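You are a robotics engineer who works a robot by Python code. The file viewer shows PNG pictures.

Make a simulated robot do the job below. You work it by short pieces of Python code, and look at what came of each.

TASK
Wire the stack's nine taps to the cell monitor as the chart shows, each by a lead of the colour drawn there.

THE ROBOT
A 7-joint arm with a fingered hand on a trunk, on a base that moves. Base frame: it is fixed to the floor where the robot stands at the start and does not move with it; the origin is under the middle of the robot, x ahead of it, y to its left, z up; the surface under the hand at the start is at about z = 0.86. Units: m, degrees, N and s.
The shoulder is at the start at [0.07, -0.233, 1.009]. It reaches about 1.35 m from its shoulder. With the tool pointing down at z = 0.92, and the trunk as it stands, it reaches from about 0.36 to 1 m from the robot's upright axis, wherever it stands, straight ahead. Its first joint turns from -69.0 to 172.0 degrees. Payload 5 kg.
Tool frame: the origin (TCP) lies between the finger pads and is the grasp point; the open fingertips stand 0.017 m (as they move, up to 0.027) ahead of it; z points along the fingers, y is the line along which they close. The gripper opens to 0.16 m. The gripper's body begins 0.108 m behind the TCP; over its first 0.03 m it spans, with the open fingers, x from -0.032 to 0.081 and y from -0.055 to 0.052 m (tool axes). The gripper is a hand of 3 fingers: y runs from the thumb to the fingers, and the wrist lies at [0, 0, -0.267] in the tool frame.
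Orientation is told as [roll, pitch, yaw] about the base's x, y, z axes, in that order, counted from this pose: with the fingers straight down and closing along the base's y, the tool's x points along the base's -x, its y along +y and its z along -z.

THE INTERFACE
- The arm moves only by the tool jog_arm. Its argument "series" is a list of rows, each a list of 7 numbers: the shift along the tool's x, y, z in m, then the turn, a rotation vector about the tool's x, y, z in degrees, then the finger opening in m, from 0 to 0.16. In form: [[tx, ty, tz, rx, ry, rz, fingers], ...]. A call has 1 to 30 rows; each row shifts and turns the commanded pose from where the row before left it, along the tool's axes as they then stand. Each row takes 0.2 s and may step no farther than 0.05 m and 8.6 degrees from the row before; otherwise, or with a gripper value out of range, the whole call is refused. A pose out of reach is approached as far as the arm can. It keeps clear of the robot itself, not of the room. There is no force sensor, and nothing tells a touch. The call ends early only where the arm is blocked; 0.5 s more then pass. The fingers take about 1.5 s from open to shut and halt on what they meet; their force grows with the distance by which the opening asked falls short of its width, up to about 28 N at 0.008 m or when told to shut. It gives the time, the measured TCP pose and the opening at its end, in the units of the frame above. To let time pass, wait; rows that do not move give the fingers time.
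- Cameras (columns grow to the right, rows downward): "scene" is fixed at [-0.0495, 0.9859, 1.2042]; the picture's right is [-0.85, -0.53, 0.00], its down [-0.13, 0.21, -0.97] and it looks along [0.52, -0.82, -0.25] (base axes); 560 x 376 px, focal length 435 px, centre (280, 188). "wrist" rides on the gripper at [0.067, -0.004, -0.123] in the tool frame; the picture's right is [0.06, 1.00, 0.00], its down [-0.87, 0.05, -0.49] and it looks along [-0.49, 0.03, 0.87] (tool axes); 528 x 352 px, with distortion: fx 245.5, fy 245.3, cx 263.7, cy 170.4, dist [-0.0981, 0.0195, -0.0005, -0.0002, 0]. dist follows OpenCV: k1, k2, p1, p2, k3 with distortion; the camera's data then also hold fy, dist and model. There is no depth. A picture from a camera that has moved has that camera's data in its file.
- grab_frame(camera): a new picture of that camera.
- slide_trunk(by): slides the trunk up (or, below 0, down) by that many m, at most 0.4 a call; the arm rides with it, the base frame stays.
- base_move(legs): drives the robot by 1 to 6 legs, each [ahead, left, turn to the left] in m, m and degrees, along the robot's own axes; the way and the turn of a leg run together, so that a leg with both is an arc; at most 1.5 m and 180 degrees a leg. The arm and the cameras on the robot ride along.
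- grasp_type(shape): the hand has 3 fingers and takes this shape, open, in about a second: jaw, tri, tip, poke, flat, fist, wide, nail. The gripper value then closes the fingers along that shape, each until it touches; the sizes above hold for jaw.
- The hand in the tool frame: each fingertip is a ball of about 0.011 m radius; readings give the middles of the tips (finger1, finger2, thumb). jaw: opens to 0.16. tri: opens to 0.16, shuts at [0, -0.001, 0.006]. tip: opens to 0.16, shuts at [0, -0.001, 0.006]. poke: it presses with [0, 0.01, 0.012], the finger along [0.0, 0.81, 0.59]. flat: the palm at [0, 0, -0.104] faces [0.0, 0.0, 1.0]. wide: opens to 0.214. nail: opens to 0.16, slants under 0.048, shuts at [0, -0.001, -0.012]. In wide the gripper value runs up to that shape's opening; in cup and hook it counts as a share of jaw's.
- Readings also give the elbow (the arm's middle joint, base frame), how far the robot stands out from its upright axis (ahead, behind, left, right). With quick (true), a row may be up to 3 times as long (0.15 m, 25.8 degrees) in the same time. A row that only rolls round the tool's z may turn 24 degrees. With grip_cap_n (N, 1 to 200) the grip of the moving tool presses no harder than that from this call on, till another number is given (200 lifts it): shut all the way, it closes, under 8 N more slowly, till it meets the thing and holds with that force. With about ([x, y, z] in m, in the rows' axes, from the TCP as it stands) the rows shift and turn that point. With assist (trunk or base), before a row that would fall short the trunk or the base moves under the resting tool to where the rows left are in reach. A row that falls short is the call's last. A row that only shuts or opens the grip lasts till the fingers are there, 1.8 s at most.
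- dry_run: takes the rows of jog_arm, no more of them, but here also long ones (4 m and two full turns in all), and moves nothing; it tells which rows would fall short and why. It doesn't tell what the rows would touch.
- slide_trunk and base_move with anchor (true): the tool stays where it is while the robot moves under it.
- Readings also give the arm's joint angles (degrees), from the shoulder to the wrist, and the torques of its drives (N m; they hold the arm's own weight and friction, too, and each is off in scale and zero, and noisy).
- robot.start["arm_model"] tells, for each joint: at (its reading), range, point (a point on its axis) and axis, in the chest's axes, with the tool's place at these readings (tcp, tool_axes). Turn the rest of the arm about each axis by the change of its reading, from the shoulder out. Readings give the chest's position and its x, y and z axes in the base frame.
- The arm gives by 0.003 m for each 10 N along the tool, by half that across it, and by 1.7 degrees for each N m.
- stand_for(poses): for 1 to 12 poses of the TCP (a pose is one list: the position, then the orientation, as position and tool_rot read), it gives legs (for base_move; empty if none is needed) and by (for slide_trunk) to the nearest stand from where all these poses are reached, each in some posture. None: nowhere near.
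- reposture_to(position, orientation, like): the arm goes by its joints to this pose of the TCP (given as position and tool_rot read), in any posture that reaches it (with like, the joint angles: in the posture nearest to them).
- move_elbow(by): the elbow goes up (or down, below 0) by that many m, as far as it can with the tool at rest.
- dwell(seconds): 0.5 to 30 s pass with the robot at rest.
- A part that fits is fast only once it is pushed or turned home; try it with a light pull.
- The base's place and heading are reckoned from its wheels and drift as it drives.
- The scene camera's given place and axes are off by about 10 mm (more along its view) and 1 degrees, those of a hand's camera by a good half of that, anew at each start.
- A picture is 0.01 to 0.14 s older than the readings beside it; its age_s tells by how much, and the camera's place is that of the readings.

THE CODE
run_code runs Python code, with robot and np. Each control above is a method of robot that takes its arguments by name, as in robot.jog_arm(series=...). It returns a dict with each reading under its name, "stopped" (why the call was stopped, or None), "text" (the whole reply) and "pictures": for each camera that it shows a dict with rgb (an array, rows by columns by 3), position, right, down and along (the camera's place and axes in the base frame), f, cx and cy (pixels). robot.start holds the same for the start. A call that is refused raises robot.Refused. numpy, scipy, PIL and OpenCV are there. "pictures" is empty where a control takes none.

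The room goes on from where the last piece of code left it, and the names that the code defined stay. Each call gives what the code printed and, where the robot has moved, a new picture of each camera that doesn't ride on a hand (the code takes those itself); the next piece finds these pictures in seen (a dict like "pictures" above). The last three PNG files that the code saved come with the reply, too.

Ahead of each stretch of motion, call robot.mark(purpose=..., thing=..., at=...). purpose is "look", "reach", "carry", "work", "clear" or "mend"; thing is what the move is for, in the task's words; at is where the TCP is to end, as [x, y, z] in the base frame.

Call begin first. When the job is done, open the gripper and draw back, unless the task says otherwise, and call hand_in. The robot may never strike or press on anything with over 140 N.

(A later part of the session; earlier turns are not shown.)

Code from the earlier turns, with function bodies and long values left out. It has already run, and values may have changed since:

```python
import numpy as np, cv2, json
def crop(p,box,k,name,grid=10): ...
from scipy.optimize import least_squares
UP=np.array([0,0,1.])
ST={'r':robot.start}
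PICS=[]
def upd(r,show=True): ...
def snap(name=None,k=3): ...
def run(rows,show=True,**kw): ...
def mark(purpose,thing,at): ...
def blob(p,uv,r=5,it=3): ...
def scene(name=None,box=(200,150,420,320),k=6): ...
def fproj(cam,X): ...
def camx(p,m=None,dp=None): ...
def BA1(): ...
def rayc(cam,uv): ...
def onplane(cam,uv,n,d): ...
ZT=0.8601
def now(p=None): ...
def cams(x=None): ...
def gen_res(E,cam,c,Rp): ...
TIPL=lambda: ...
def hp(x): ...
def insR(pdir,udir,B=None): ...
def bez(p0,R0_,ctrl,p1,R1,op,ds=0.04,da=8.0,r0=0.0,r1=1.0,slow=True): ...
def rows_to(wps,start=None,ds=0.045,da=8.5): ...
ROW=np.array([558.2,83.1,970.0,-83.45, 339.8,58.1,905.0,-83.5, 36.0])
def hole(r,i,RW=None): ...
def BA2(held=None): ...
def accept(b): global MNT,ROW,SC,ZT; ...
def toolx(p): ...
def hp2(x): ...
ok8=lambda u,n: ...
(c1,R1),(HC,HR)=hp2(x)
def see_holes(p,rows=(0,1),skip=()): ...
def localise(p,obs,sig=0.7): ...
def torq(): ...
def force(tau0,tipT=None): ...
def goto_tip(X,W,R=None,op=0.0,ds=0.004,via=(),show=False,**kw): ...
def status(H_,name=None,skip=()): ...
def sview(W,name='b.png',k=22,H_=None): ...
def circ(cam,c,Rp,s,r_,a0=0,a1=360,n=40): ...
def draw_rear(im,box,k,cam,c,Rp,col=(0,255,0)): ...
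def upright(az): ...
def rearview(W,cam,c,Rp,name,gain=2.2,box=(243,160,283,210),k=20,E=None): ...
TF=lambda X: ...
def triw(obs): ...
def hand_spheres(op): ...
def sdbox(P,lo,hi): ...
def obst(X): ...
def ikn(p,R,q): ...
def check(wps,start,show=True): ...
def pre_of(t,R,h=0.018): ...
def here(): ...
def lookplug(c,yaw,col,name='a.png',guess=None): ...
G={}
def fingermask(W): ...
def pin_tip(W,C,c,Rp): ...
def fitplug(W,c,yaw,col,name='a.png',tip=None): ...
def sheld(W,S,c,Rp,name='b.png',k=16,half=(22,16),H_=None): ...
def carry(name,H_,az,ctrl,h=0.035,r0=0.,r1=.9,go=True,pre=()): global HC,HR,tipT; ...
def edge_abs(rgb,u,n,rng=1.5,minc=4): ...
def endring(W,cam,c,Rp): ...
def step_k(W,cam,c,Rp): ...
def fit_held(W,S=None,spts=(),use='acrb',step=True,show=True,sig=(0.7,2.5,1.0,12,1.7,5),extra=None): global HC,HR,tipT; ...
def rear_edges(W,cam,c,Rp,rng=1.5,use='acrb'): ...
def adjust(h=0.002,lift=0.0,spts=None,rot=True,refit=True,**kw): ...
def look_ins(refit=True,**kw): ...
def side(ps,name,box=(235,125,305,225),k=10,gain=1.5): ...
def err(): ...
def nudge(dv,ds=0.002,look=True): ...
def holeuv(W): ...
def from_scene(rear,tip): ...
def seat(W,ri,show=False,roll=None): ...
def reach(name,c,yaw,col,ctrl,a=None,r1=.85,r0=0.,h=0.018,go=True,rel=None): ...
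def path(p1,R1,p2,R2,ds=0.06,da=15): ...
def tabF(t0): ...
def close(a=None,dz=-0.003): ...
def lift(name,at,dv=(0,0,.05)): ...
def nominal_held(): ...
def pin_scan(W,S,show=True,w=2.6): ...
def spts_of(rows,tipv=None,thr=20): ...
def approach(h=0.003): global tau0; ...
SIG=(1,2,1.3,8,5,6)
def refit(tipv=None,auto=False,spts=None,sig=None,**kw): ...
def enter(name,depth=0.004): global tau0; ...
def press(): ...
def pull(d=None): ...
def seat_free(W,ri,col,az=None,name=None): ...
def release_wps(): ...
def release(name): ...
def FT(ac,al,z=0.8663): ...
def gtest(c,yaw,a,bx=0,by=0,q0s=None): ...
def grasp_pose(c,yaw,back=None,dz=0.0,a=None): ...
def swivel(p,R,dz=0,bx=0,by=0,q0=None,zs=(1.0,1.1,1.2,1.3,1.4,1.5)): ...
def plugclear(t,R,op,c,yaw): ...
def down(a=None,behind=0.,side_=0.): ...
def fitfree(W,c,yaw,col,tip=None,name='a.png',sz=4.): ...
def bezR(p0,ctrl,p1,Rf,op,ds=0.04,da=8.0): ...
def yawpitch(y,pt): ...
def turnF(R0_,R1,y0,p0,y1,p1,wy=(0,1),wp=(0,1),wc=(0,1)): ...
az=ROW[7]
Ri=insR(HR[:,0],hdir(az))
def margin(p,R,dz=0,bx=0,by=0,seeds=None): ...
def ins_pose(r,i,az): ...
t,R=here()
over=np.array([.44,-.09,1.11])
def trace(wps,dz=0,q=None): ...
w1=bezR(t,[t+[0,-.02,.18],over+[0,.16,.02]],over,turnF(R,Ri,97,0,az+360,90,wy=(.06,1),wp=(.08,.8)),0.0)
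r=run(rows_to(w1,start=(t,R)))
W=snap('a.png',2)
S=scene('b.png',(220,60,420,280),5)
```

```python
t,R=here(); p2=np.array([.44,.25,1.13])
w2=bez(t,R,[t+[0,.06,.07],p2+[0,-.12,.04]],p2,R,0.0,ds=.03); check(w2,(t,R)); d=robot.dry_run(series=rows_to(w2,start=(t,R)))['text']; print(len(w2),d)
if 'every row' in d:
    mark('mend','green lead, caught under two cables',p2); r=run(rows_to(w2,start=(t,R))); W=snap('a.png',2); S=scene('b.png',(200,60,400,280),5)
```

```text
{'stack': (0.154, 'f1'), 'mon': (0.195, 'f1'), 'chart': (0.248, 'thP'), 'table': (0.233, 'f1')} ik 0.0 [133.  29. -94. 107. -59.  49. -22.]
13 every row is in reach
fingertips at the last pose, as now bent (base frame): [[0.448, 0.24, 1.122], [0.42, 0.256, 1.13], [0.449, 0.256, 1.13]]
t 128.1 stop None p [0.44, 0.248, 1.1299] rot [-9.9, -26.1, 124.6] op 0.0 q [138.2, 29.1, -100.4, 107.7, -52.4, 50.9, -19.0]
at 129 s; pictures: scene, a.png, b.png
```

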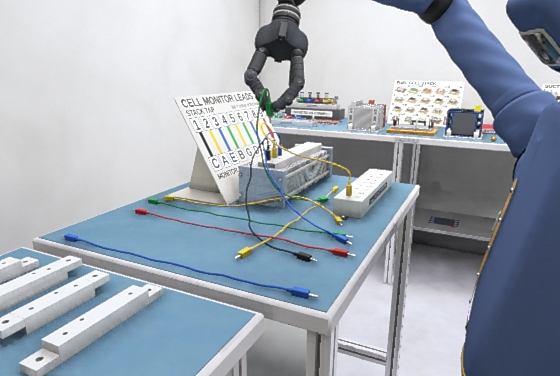

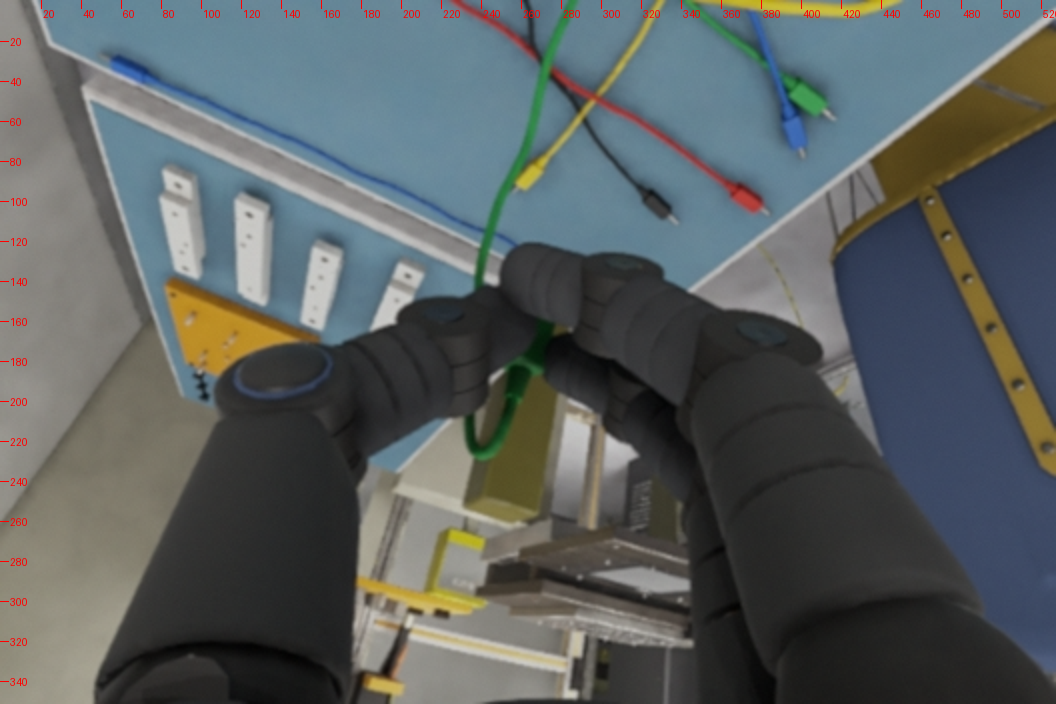

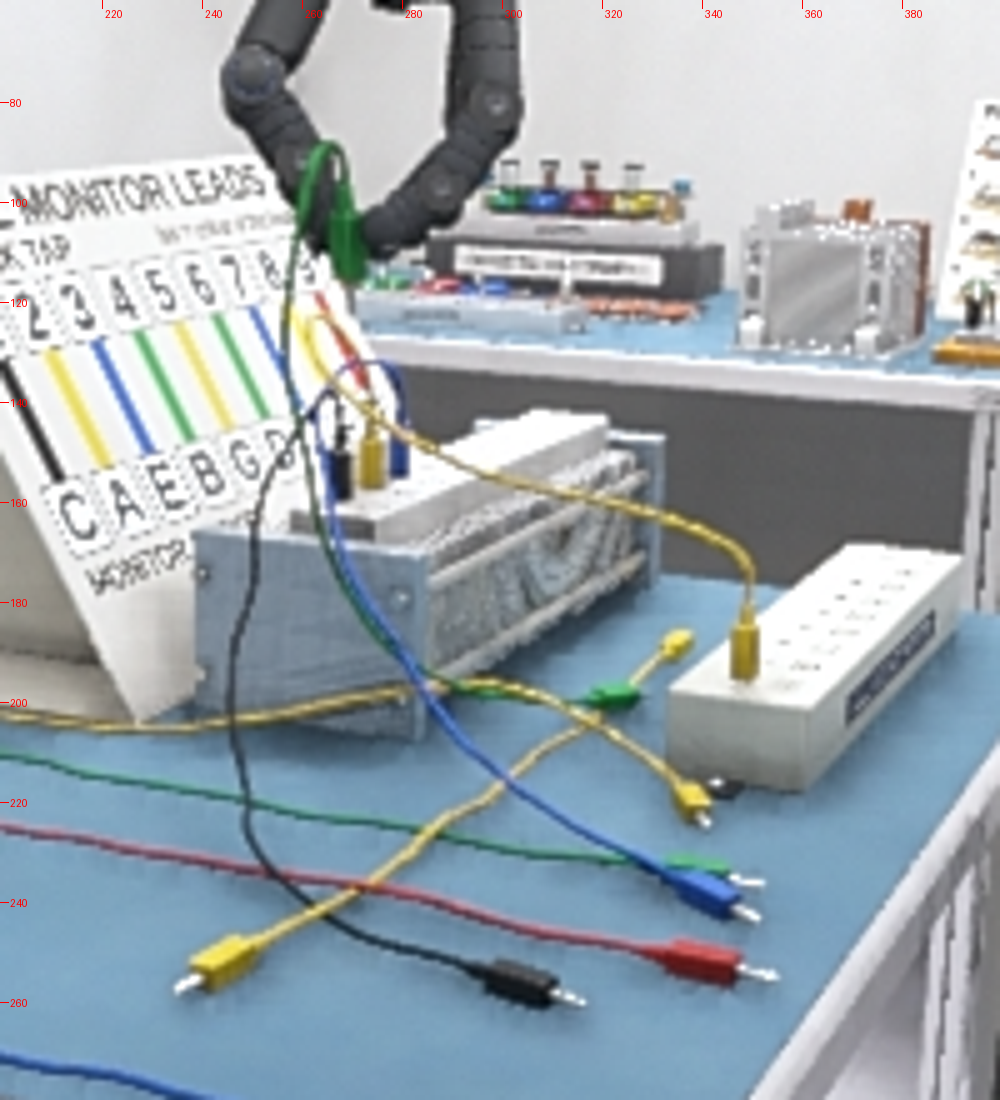

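```python
t,R=here(); mark('carry','green lead, out of the gap',t+[0,0,.35]); r=upd(robot.slide_trunk(by=0.17)); W=snap('a.png',2); S=scene('b.png',(200,60,400,280),5)
```

```text
t 132.1 stop None p [0.4409, 0.2473, 1.2997] rot [-10.0, -26.0, 124.7] op 0.0 q [138.4, 29.1, -100.6, 107.7, -51.9, 51.0, -18.7]
at 133 s; pictures: scene, a.png, b.png
```

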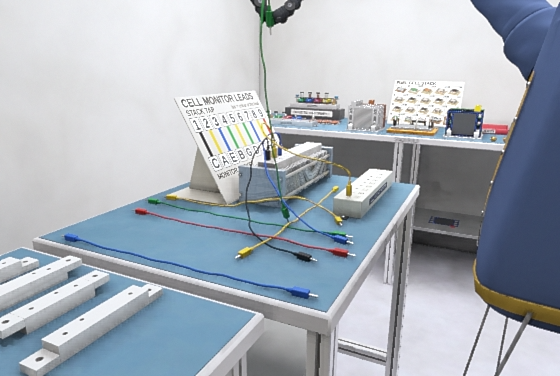

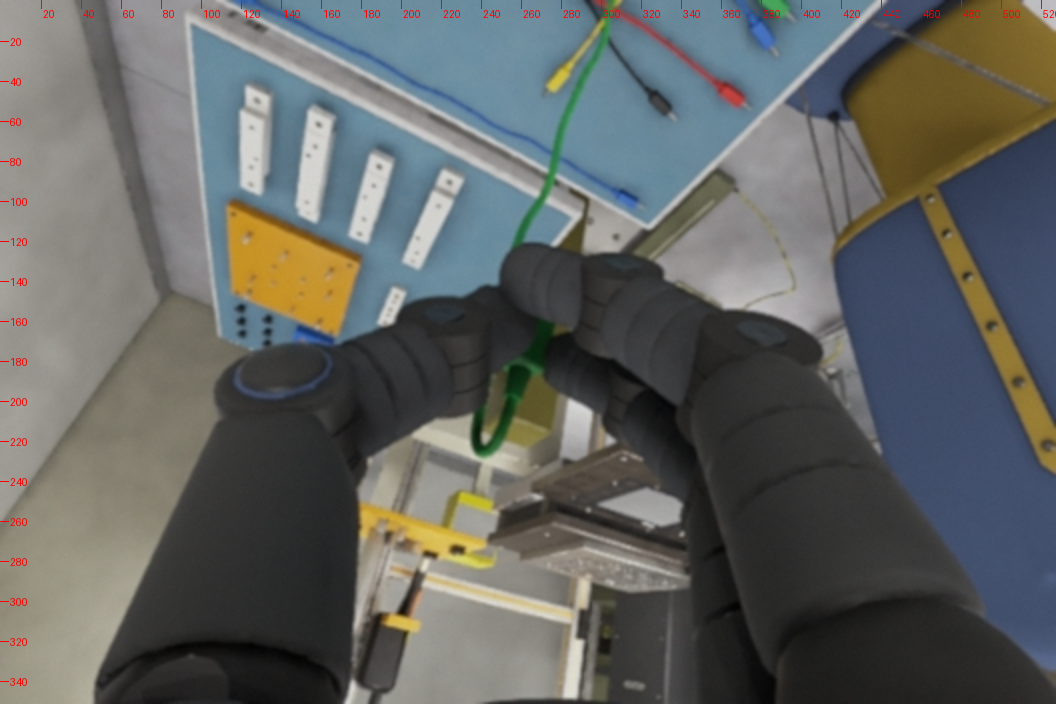

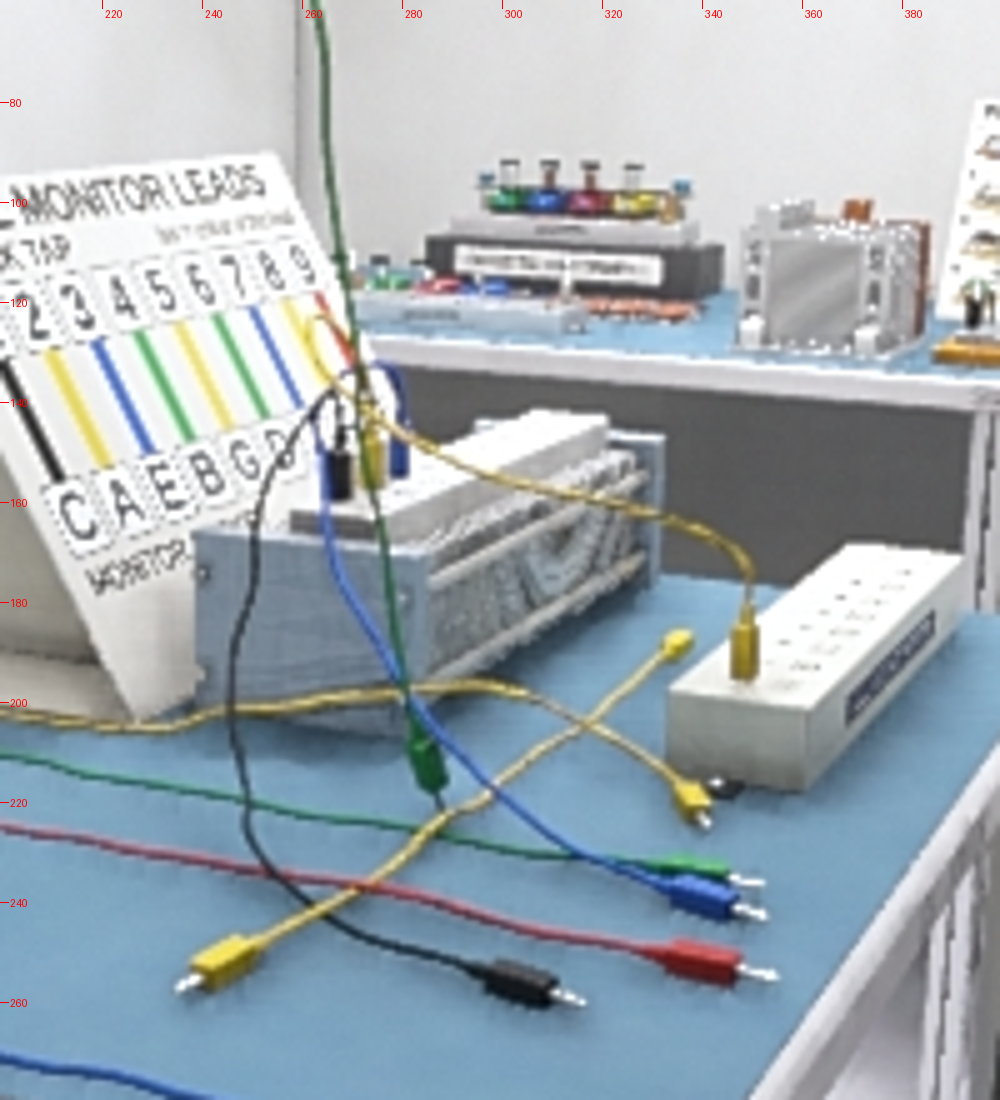

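```python
crop(S,(262,178,322,232),20,'b.png',grid=5); crop(S,(235,0,295,50),18,'a.png',grid=5)
print(onplane(cams(),[(287.5,221.5),(300,196),(337.5,219),(341.5,225)],UP,ZT+.002))
```

```text
[[0.4256 0.1953 0.8626]
 [0.5028 0.0037 0.8626]
 [0.3376 0.1164 0.8626]
 [0.3131 0.1477 0.8626]]
at 133 s; pictures: b.png, a.png
```

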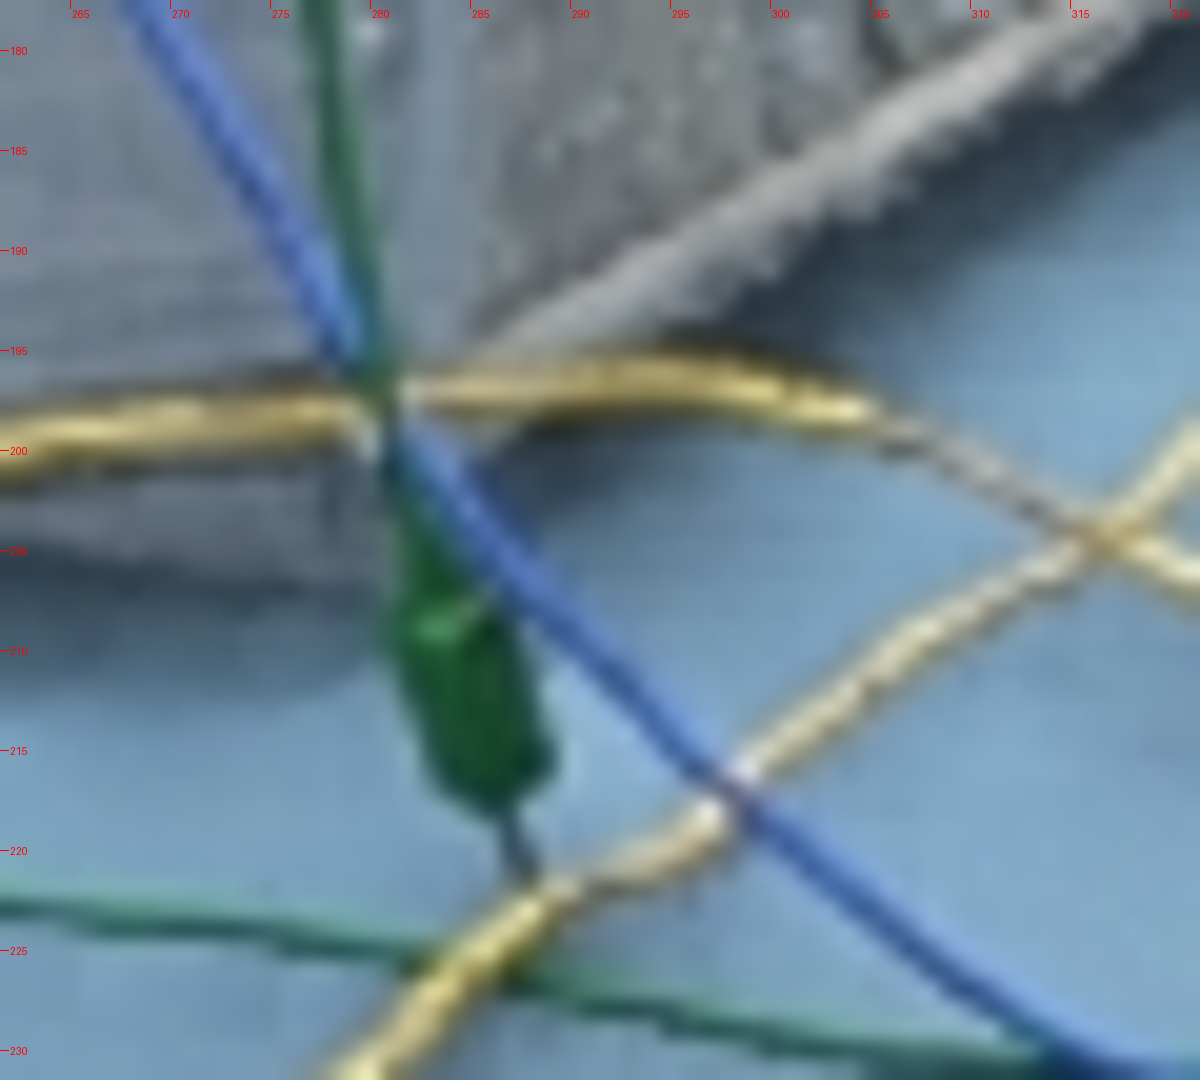

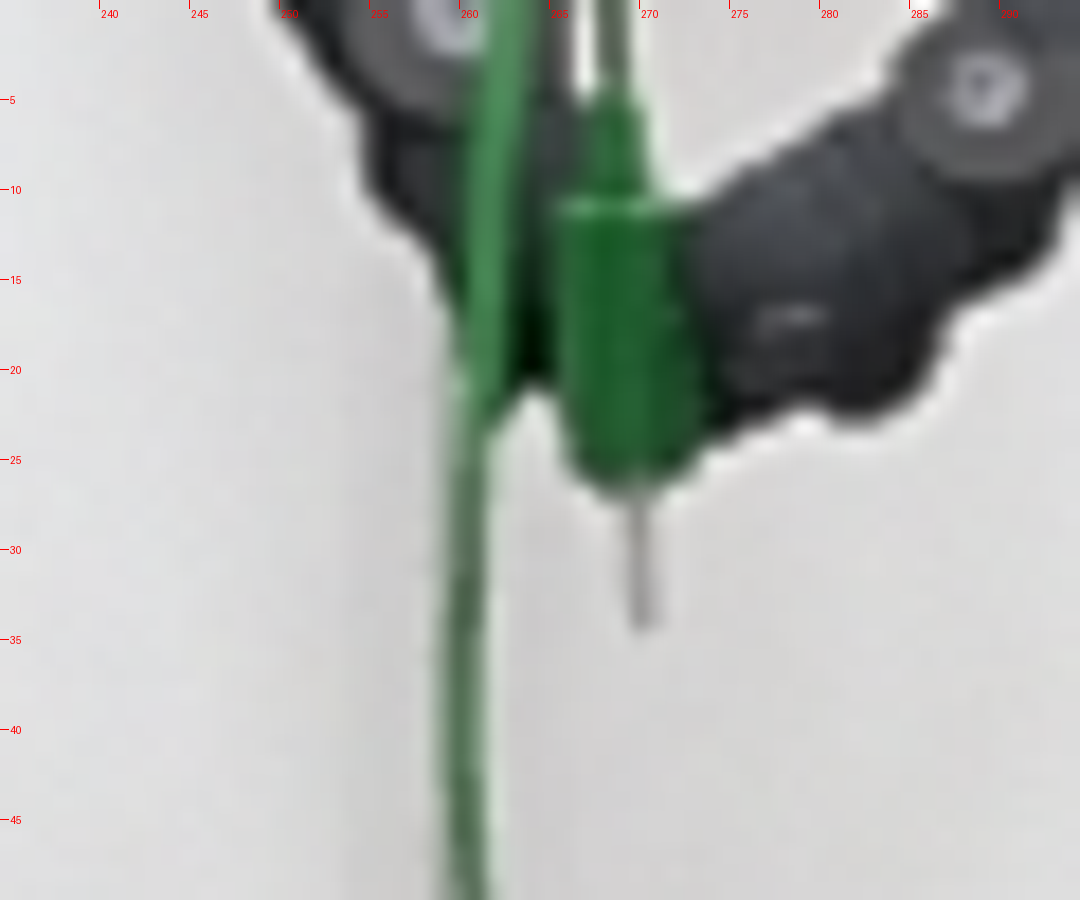

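```python
Wh,Sh=W,S
r=upd(robot.slide_trunk(by=0.15)); W=snap('a.png',2); S=scene('b.png',(200,60,400,280),5)
```

```text
t 135.2 stop None p [0.4401, 0.2492, 1.4505] rot [-10.0, -26.0, 124.7] op 0.0 q [138.4, 29.1, -100.5, 107.8, -51.9, 50.9, -18.7]
at 136 s; pictures: scene, a.png, b.png
```

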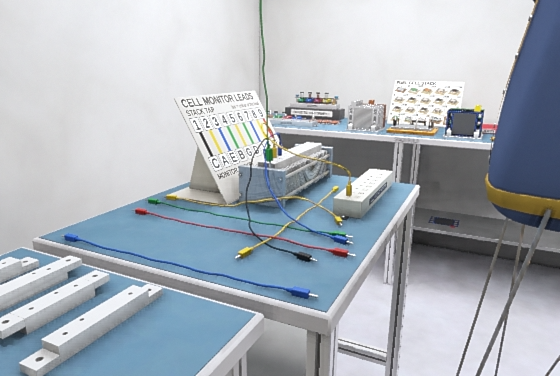

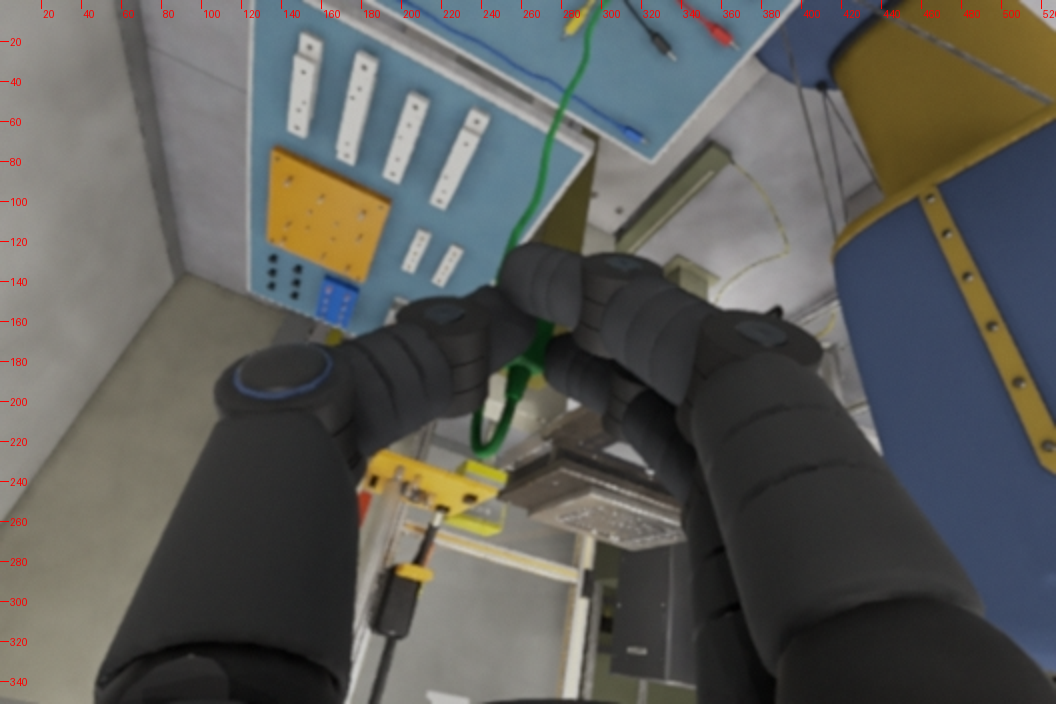

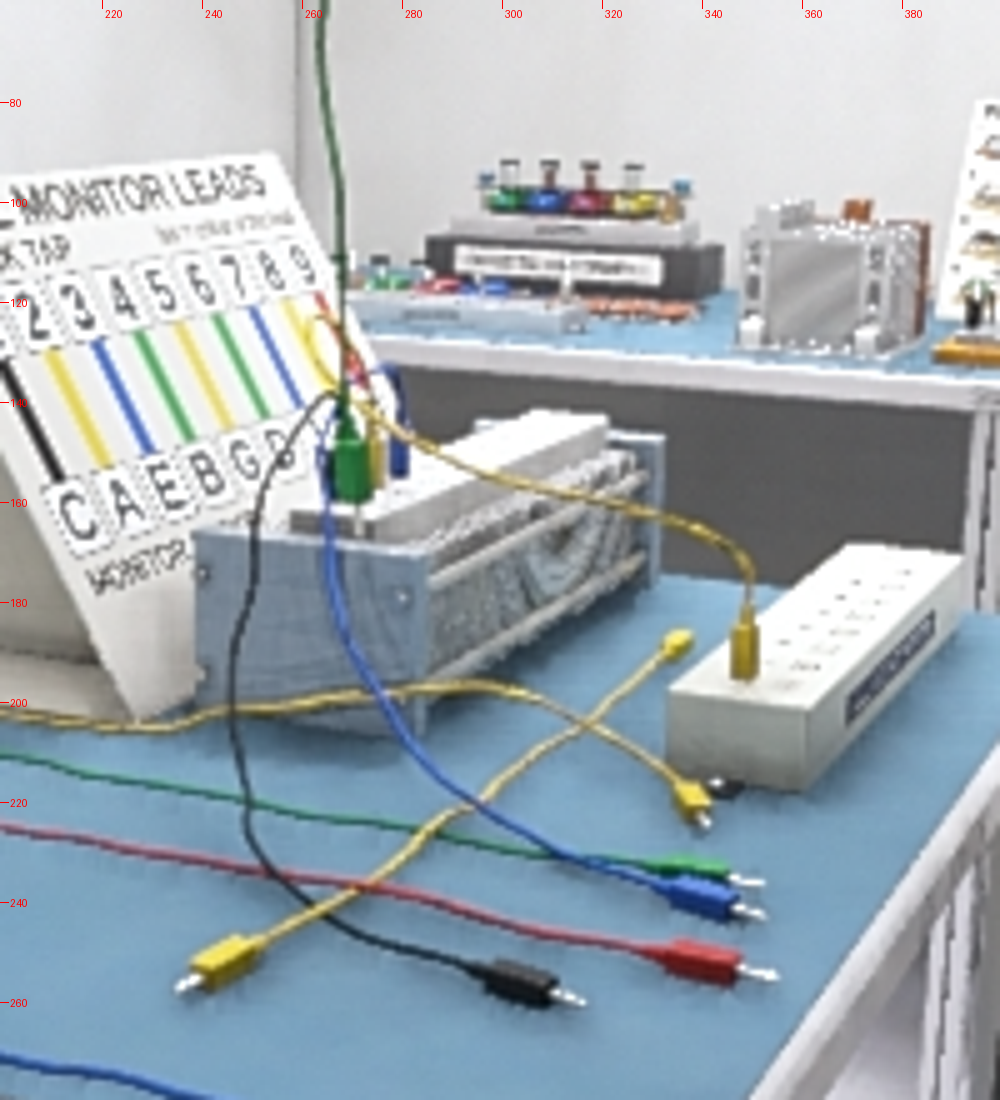

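```python
t,R=here(); o,dv=cams()[0],rayc(cams(),np.array([271.5,166.])); dv=np.ravel(dv); s=((t[:2]+[0,.01]-o[:2])@dv[:2])/(dv[:2]@dv[:2]); tipw=o+s*dv; off=tipw-t; print(tipw,off)
p3=np.array([.563,.44,ZT+.008])-off
w3=bez(t,R,[t+[.04,.07,0],p3+[-.01,-.02,.07]],p3,R,0.0,ds=.025); check(w3,(t,R)); d=robot.dry_run(series=rows_to(w3,start=(t,R)))['text']; print(len(w3),d)
if 'every row' in d:
    mark('carry','green lead, free end onto the open table',p3); r=run(rows_to(w3,start=(t,R))); W=snap('a.png',2); S=scene('b.png',(100,100,380,300),4)
```

```text
[0.4321 0.2523 1.002 ] [-0.0089  0.0041 -0.4463]
{'stack': (0.44, 'f1D'), 'mon': (0.535, 'f1P'), 'chart': (0.295, 'cam'), 'table': (0.43, 'f1')} ik 0.0 [ 122.    8. -101.   87.  -54.   40.  -27.]
13 every row is in reach
fingertips at the last pose, as now bent (base frame): [[0.578, 0.427, 1.307], [0.55, 0.443, 1.315], [0.579, 0.443, 1.315]]
t 142.5 stop None p [0.5703, 0.4358, 1.3164] rot [-10.0, -26.0, 124.7] op 0.0 q [125.9, 8.5, -105.7, 88.6, -46.5, 42.4, -22.4]
at 144 s; pictures: scene, a.png, b.png
```

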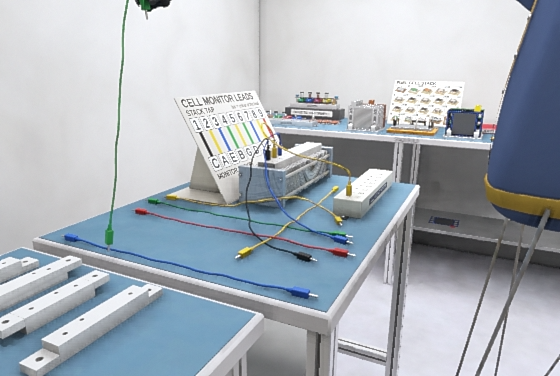

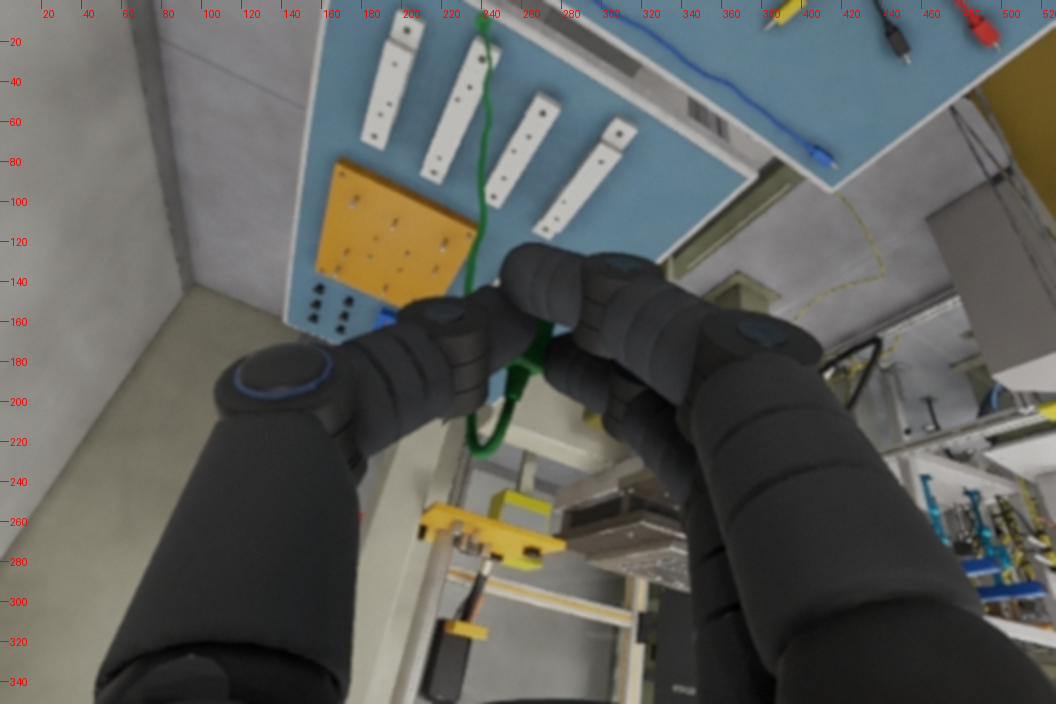

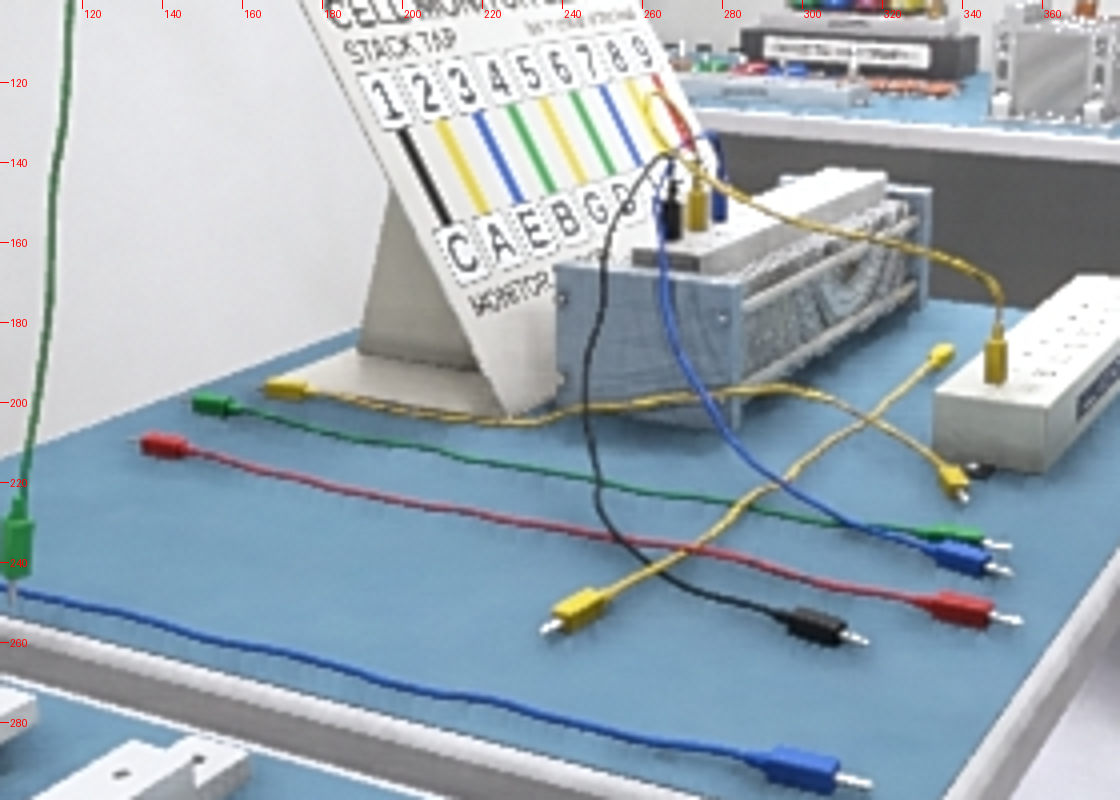

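```python
def greenlow(S,box=(60,200,230,290)):
    a=S['rgb'][box[1]:box[3],box[0]:box[2]].astype(float); m=(a[...,1]>a[...,0]+35)&(a[...,1]>a[...,2]+15)
    m=cv2.erode(m.astype(np.uint8),np.ones((5,4)))>0; m[:10]=0
    ys,xs=np.nonzero(m); return (xs.mean()+box[0],ys.mean()+box[1]) if len(xs) else None
out=[]
for i in range(14):
    r_=robot.grab_frame(camera='scene'); S=r_['pictures']['scene']; out.append((r_.get('time'),greenlow(S)))
for o_ in out: print(o_[0],np.round(o_[1],1) if o_[1] else None)
crop(S,(60,180,230,290),6,'b.png',grid=10)
print(fproj(cams(),[[.563,.44,ZT+.035],[.59,.46,ZT+.035]]))
```

```text
None [135.8 235. ]
None [137.4 235. ]
None [138.2 234.8]
None [139.  234.5]
None [139.6 235. ]
None [140.2 234.8]
None [140.5 235. ]
None [140.5 235. ]
None [140.5 235. ]
None [140.4 234.8]
None [140.4 234.8]
None [140.4 234.8]
None [140.5 235. ]
None [140.4 234.8]
[[163.0057 228.0078]
 [145.5626 228.3208]]
at 148 s; pictures: b.png
```

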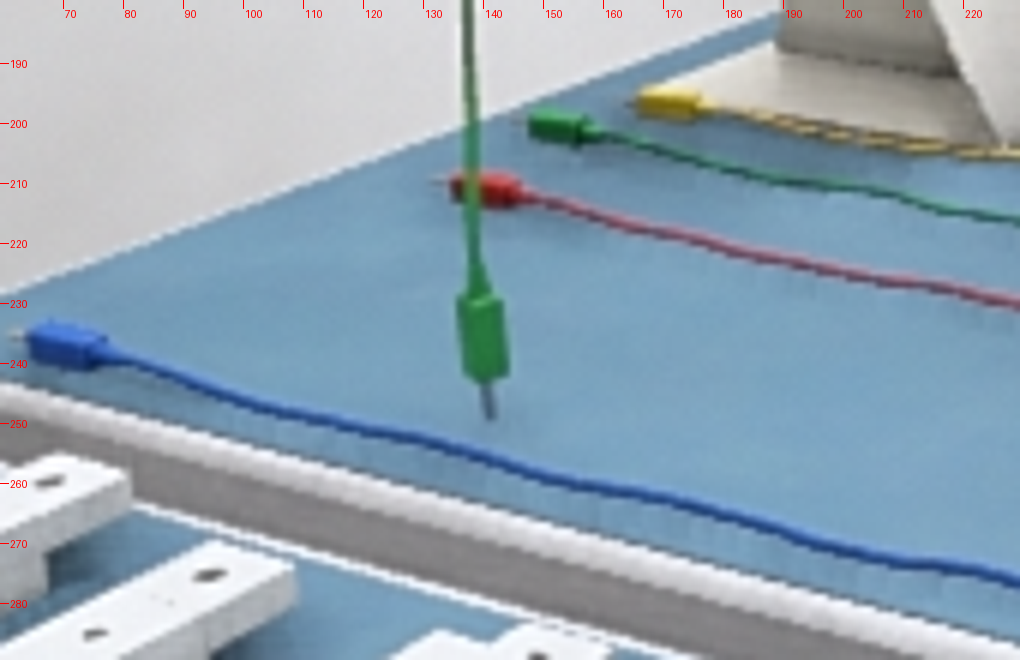

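```python
print(onplane(cams(),[(141.3,249.3)],UP,ZT))
fit_held(snap(),sig=SIG,step=False,show=False)
W=carry('green lead, left plug',hole(1,1),ROW[7],lambda a,b:[a+[-.08,-.16,-.05],b+[.025,.06,.14]],h=.03); print(ST['r']['elbow'])
scene('a.png',(130,120,380,290),5)
```

```text
[0.5822 0.4806 0.8606]
x [-1.2  0.9 -1.1  2.2  1.   0.3] n [11 14  4  8] k None rms 0.38 tip psu [ 37.2  -5.  -12.7] +- [1.  1.5 3.4]
{'stack': (0.112, 'thP'), 'mon': (0.043, 'f1'), 'chart': (0.259, 'cam'), 'table': (0.087, 'f1')} ik 0.0 [  93.   63. -100.  137.  -58.    7.  -49.]
17 every row is in reach
t 152.0 stop None p [0.352, 0.0064, 0.9728] rot [-13.6, -26.1, 126.6] op 0.0 q [111.7, 58.9, -123.4, 137.2, -45.3, 8.3, -47.8]
[ 0.0152  0.      0.0045 -0.0148  0.014   0.0066 -0.0002 -0.0096  0.0039]
holes [(1, 1), (1, 2), (1, 3)] dp [ 2.35  1.09  0.23  0.02 -0.03 -0.  ] res 0.6
scene tip [353.13 179.72] root [353.43 173.4 ]
[0.2189, -0.5375, 1.426]
at 152 s; pictures: scene, b.png, c.png, a.png
```

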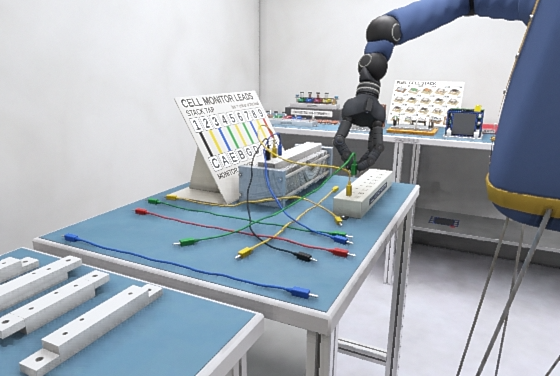

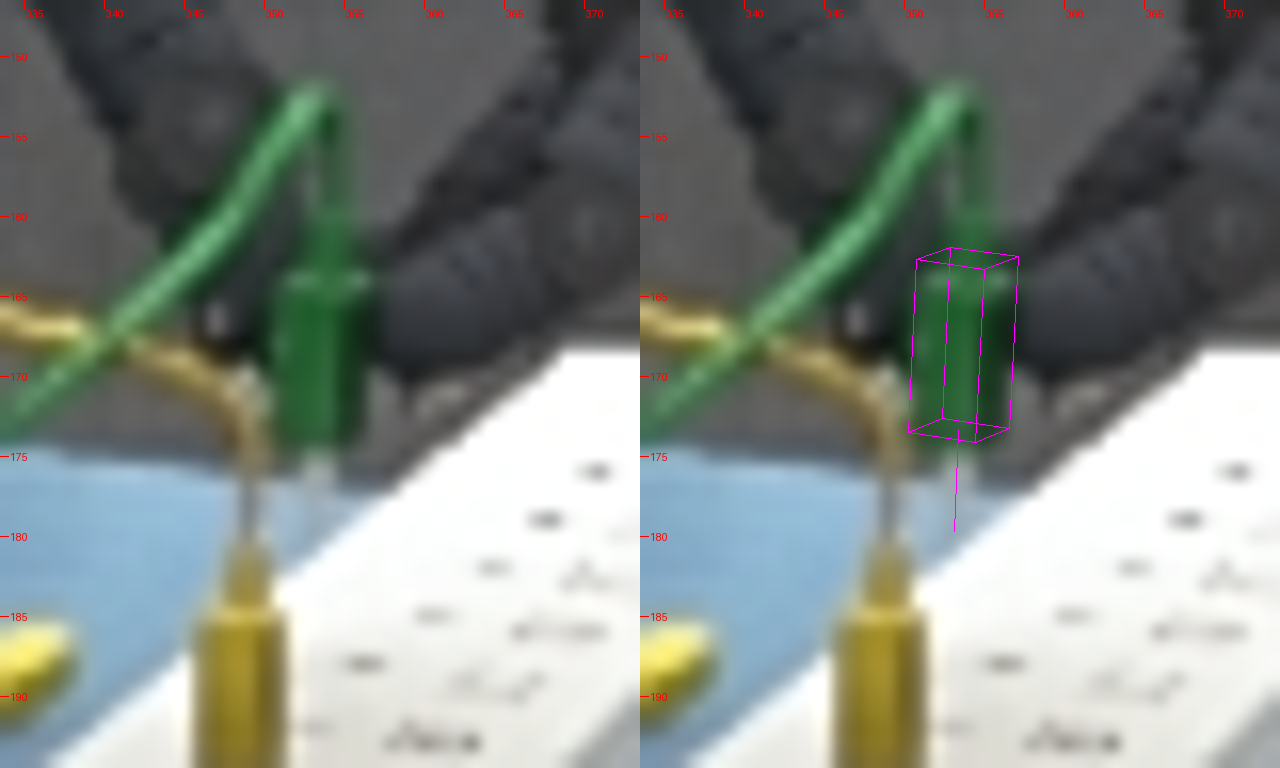

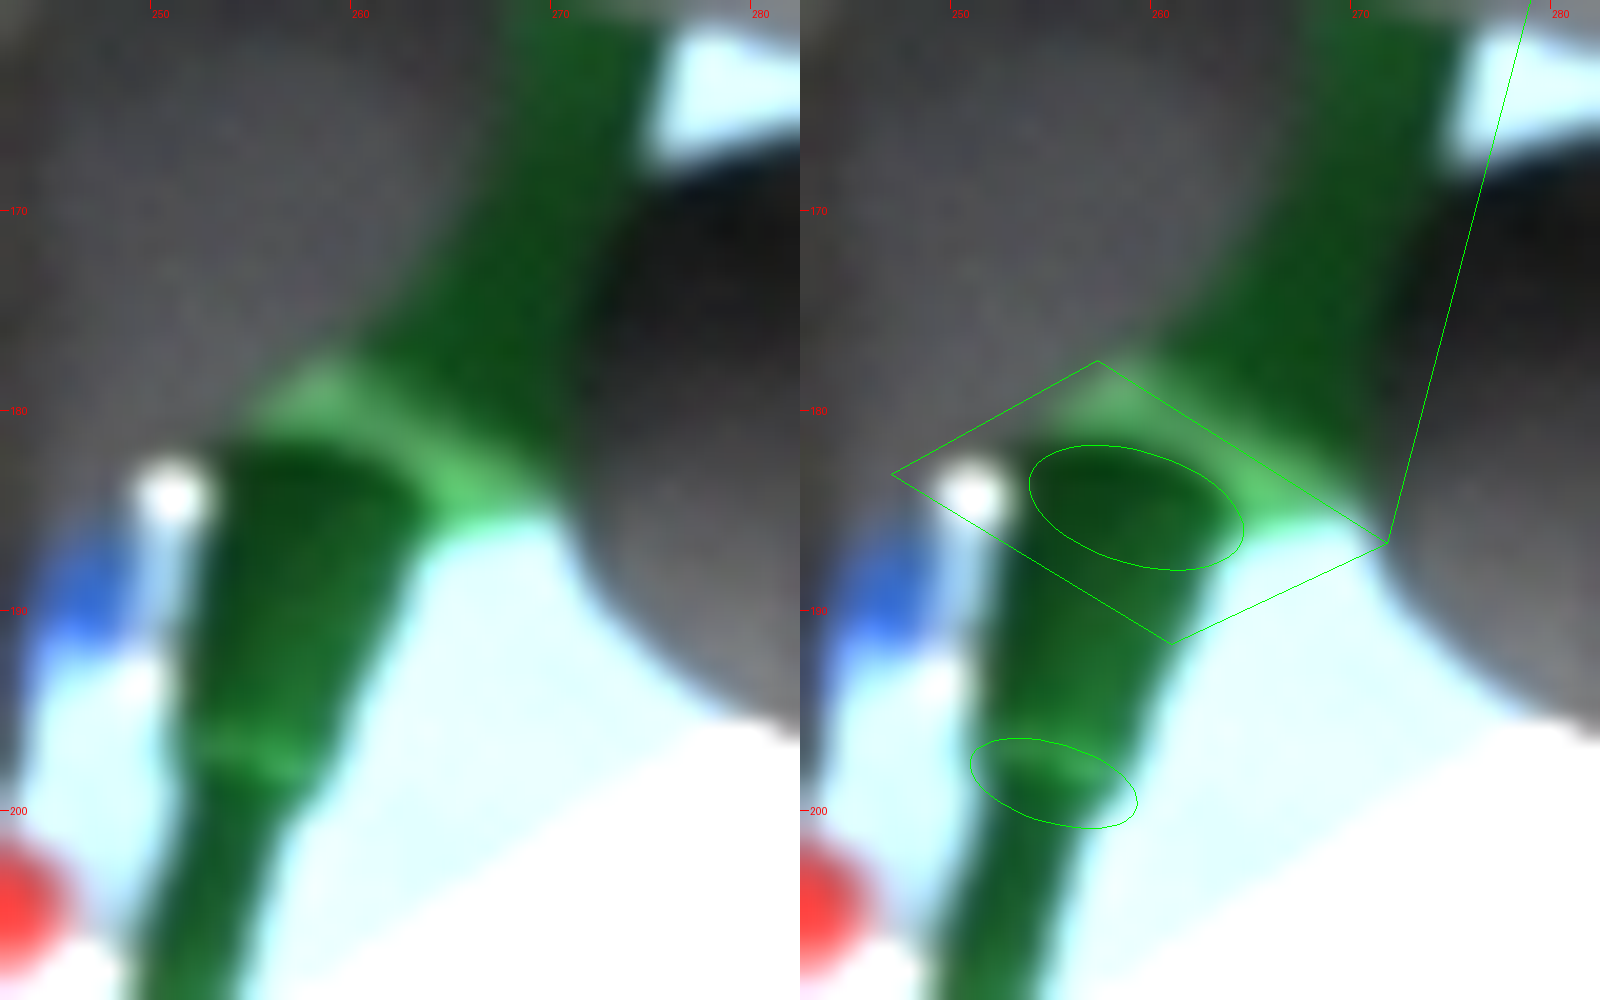

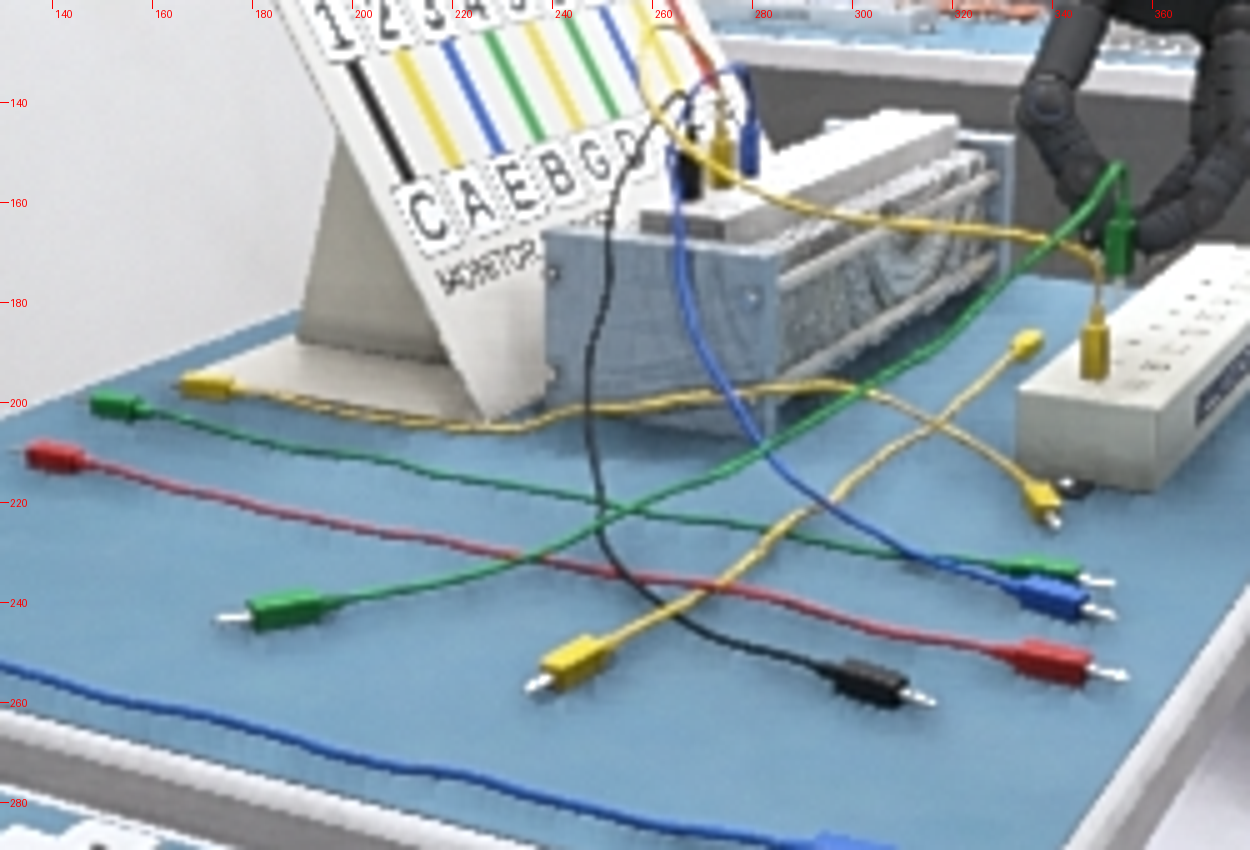

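```python
G['dp0']=np.array([2.4,1.1,0.2,0,0,0.])
def localise(p,obs,sig=0.9):
    def f(d): 
        C=camx(p,None,d); return np.r_[np.ravel([(fproj(C,hole(rr,i))[0]-u)/.15 for rr,i,_,u in obs]),(d-G['dp0'])/np.array([sig,sig,sig,.07,.07,.07])]
    o=least_squares(f,G['dp0'].copy()); p['dp']=o.x; print('holes',[(a,b) for a,b,_,_ in obs],'dp',o.x.round(2),'res',np.abs(o.fun[:-6]).max().round(1) if obs else None)
def see_holes(p,rows=(0,1),skip=()):
    C=camx(p,None,p.get('dp',G['dp0'])); out=[]; g=p['rgb'].astype(float).mean(2)
    for rr in rows:
        for i in range(9):
            if (rr,i) in skip or (rr,i) in FILLED: continue
            X=hole(rr,i); dep=(X-C[0])@C[1][:,2]
            if dep<0.03: continue
            Y=(X-C[0])@C[1]
            if np.hypot(Y[0],Y[1])/Y[2]>1.4: continue
            u=fproj(C,X)[0]; r_=int(np.ceil(0.0025*245/dep+3.5))
            if not(r_<u[0]<527-r_ and r_<u[1]<351-r_): continue
            try: m=blob(p,u,r_,4)
            except Exception: continue
            iu,iv=np.round(m).astype(int)
            if not(r_<=iu<528-r_ and r_<=iv<352-r_): continue
            w=g[iv-r_:iv+r_+1,iu-r_:iu+r_+1]; ring=np.r_[w[0],w[-1],w[:,0],w[:,-1]]
            if np.linalg.norm(m-u)<0.004*245/dep+1 and ring.min()>0.8*np.median(ring) and ring.min()>100 and g[iv,iu]<0.7*np.median(ring): out.append((rr,i,p,m))
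    return out
FILLED={(0,0),(0,1),(0,2),(1,0)}
def seat(W,ri,show=False,roll=None):
    t,R=toolx(W); C=camx(W); r_,i=ri
    u=R@HR[:,2]; az=np.degrees(np.arctan2(u[1],u[0])) if roll is None else roll; Rp=upright(az); c0=hole(r_,i)+[0,0,.0135]; x=np.zeros(2)
    uv=holeuv(dict(W))
    if len(uv):
        W=dict(W); ob=[(r_,i+j+1,W,u) for j,u in enumerate(uv)]
        def f(d): 
            C=camx(W,None,d); return np.r_[np.ravel([(fproj(C,hole(rr,k))[0]-u)/.1 for rr,k,_,u in ob]),(d-G['dp0'])/np.array([.8,.8,.8,.07,.07,.07])]
        C=camx(W,None,least_squares(f,G['dp0'].copy()).x)
    for rng in (3,2,1.5):
        E=rear_edges(W,C,c0+[0,0,x[0]/1e3]+Rp[:,1]*x[1]/1e3,Rp,rng,'ac')
        x=least_squares(lambda x:gen_res(E,C,c0+[0,0,x[0]/1e3]+Rp[:,1]*x[1]/1e3,Rp),x,loss='soft_l1',f_scale=.3).x
    return x.round(2)
W=G['Ws']; localise(W,see_holes(W)); G['dp0'][:3]=W['dp'][:3]
fit_held(W,spts=[(.0135,(353.3,173.9),np.array([.4,.4])),(-.0135,(353.9,163.3),np.array([.5,.4]))],sig=SIG,step=False,show=False)
PICS.append(W); approach()
```

```text
holes [(1, 1), (1, 2), (1, 3)] dp [ 2.44  1.06  0.33 -0.   -0.   -0.01] res 0.2
x [-0.2  0.8 -2.3  2.9  1.2 -0. ] n [11 14  4  8] k None rms 0.43 tip psu [ 38.2  -5.2 -14.1] +- [0.5 1.3 3.1]
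holes [(1, 2), (1, 3)] dp [ 0.55 -0.65  0.19 -0.    0.01 -0.  ] res 0.3
pin rows v,u,dark,model: [(186, 350.0, 14, 353.0), (187, 350.18, 28, 352.94), (188, 350.36, 41, 352.88), (189, 350.34, 41, 352.81), (190, 350.21, 25, 352.75), (191, 350.0, 13, 352.69)]
x [-1.1  2.8 -1.2  2.4  1.   8.4] n [11 14  0  8] k None rms 0.57 tip psu [ 36.9   2.2 -12.8] +- [1.1 1.3 3.5]
tip-hole [ 7.35 -1.65  4.07] dir [ 0.152  0.016 -0.988]
scene tip [350.03 189.25] root [351.31 183.25]
scene hole [352.42 191.42]
at 153 s; pictures: scene, c.png, b.png
```

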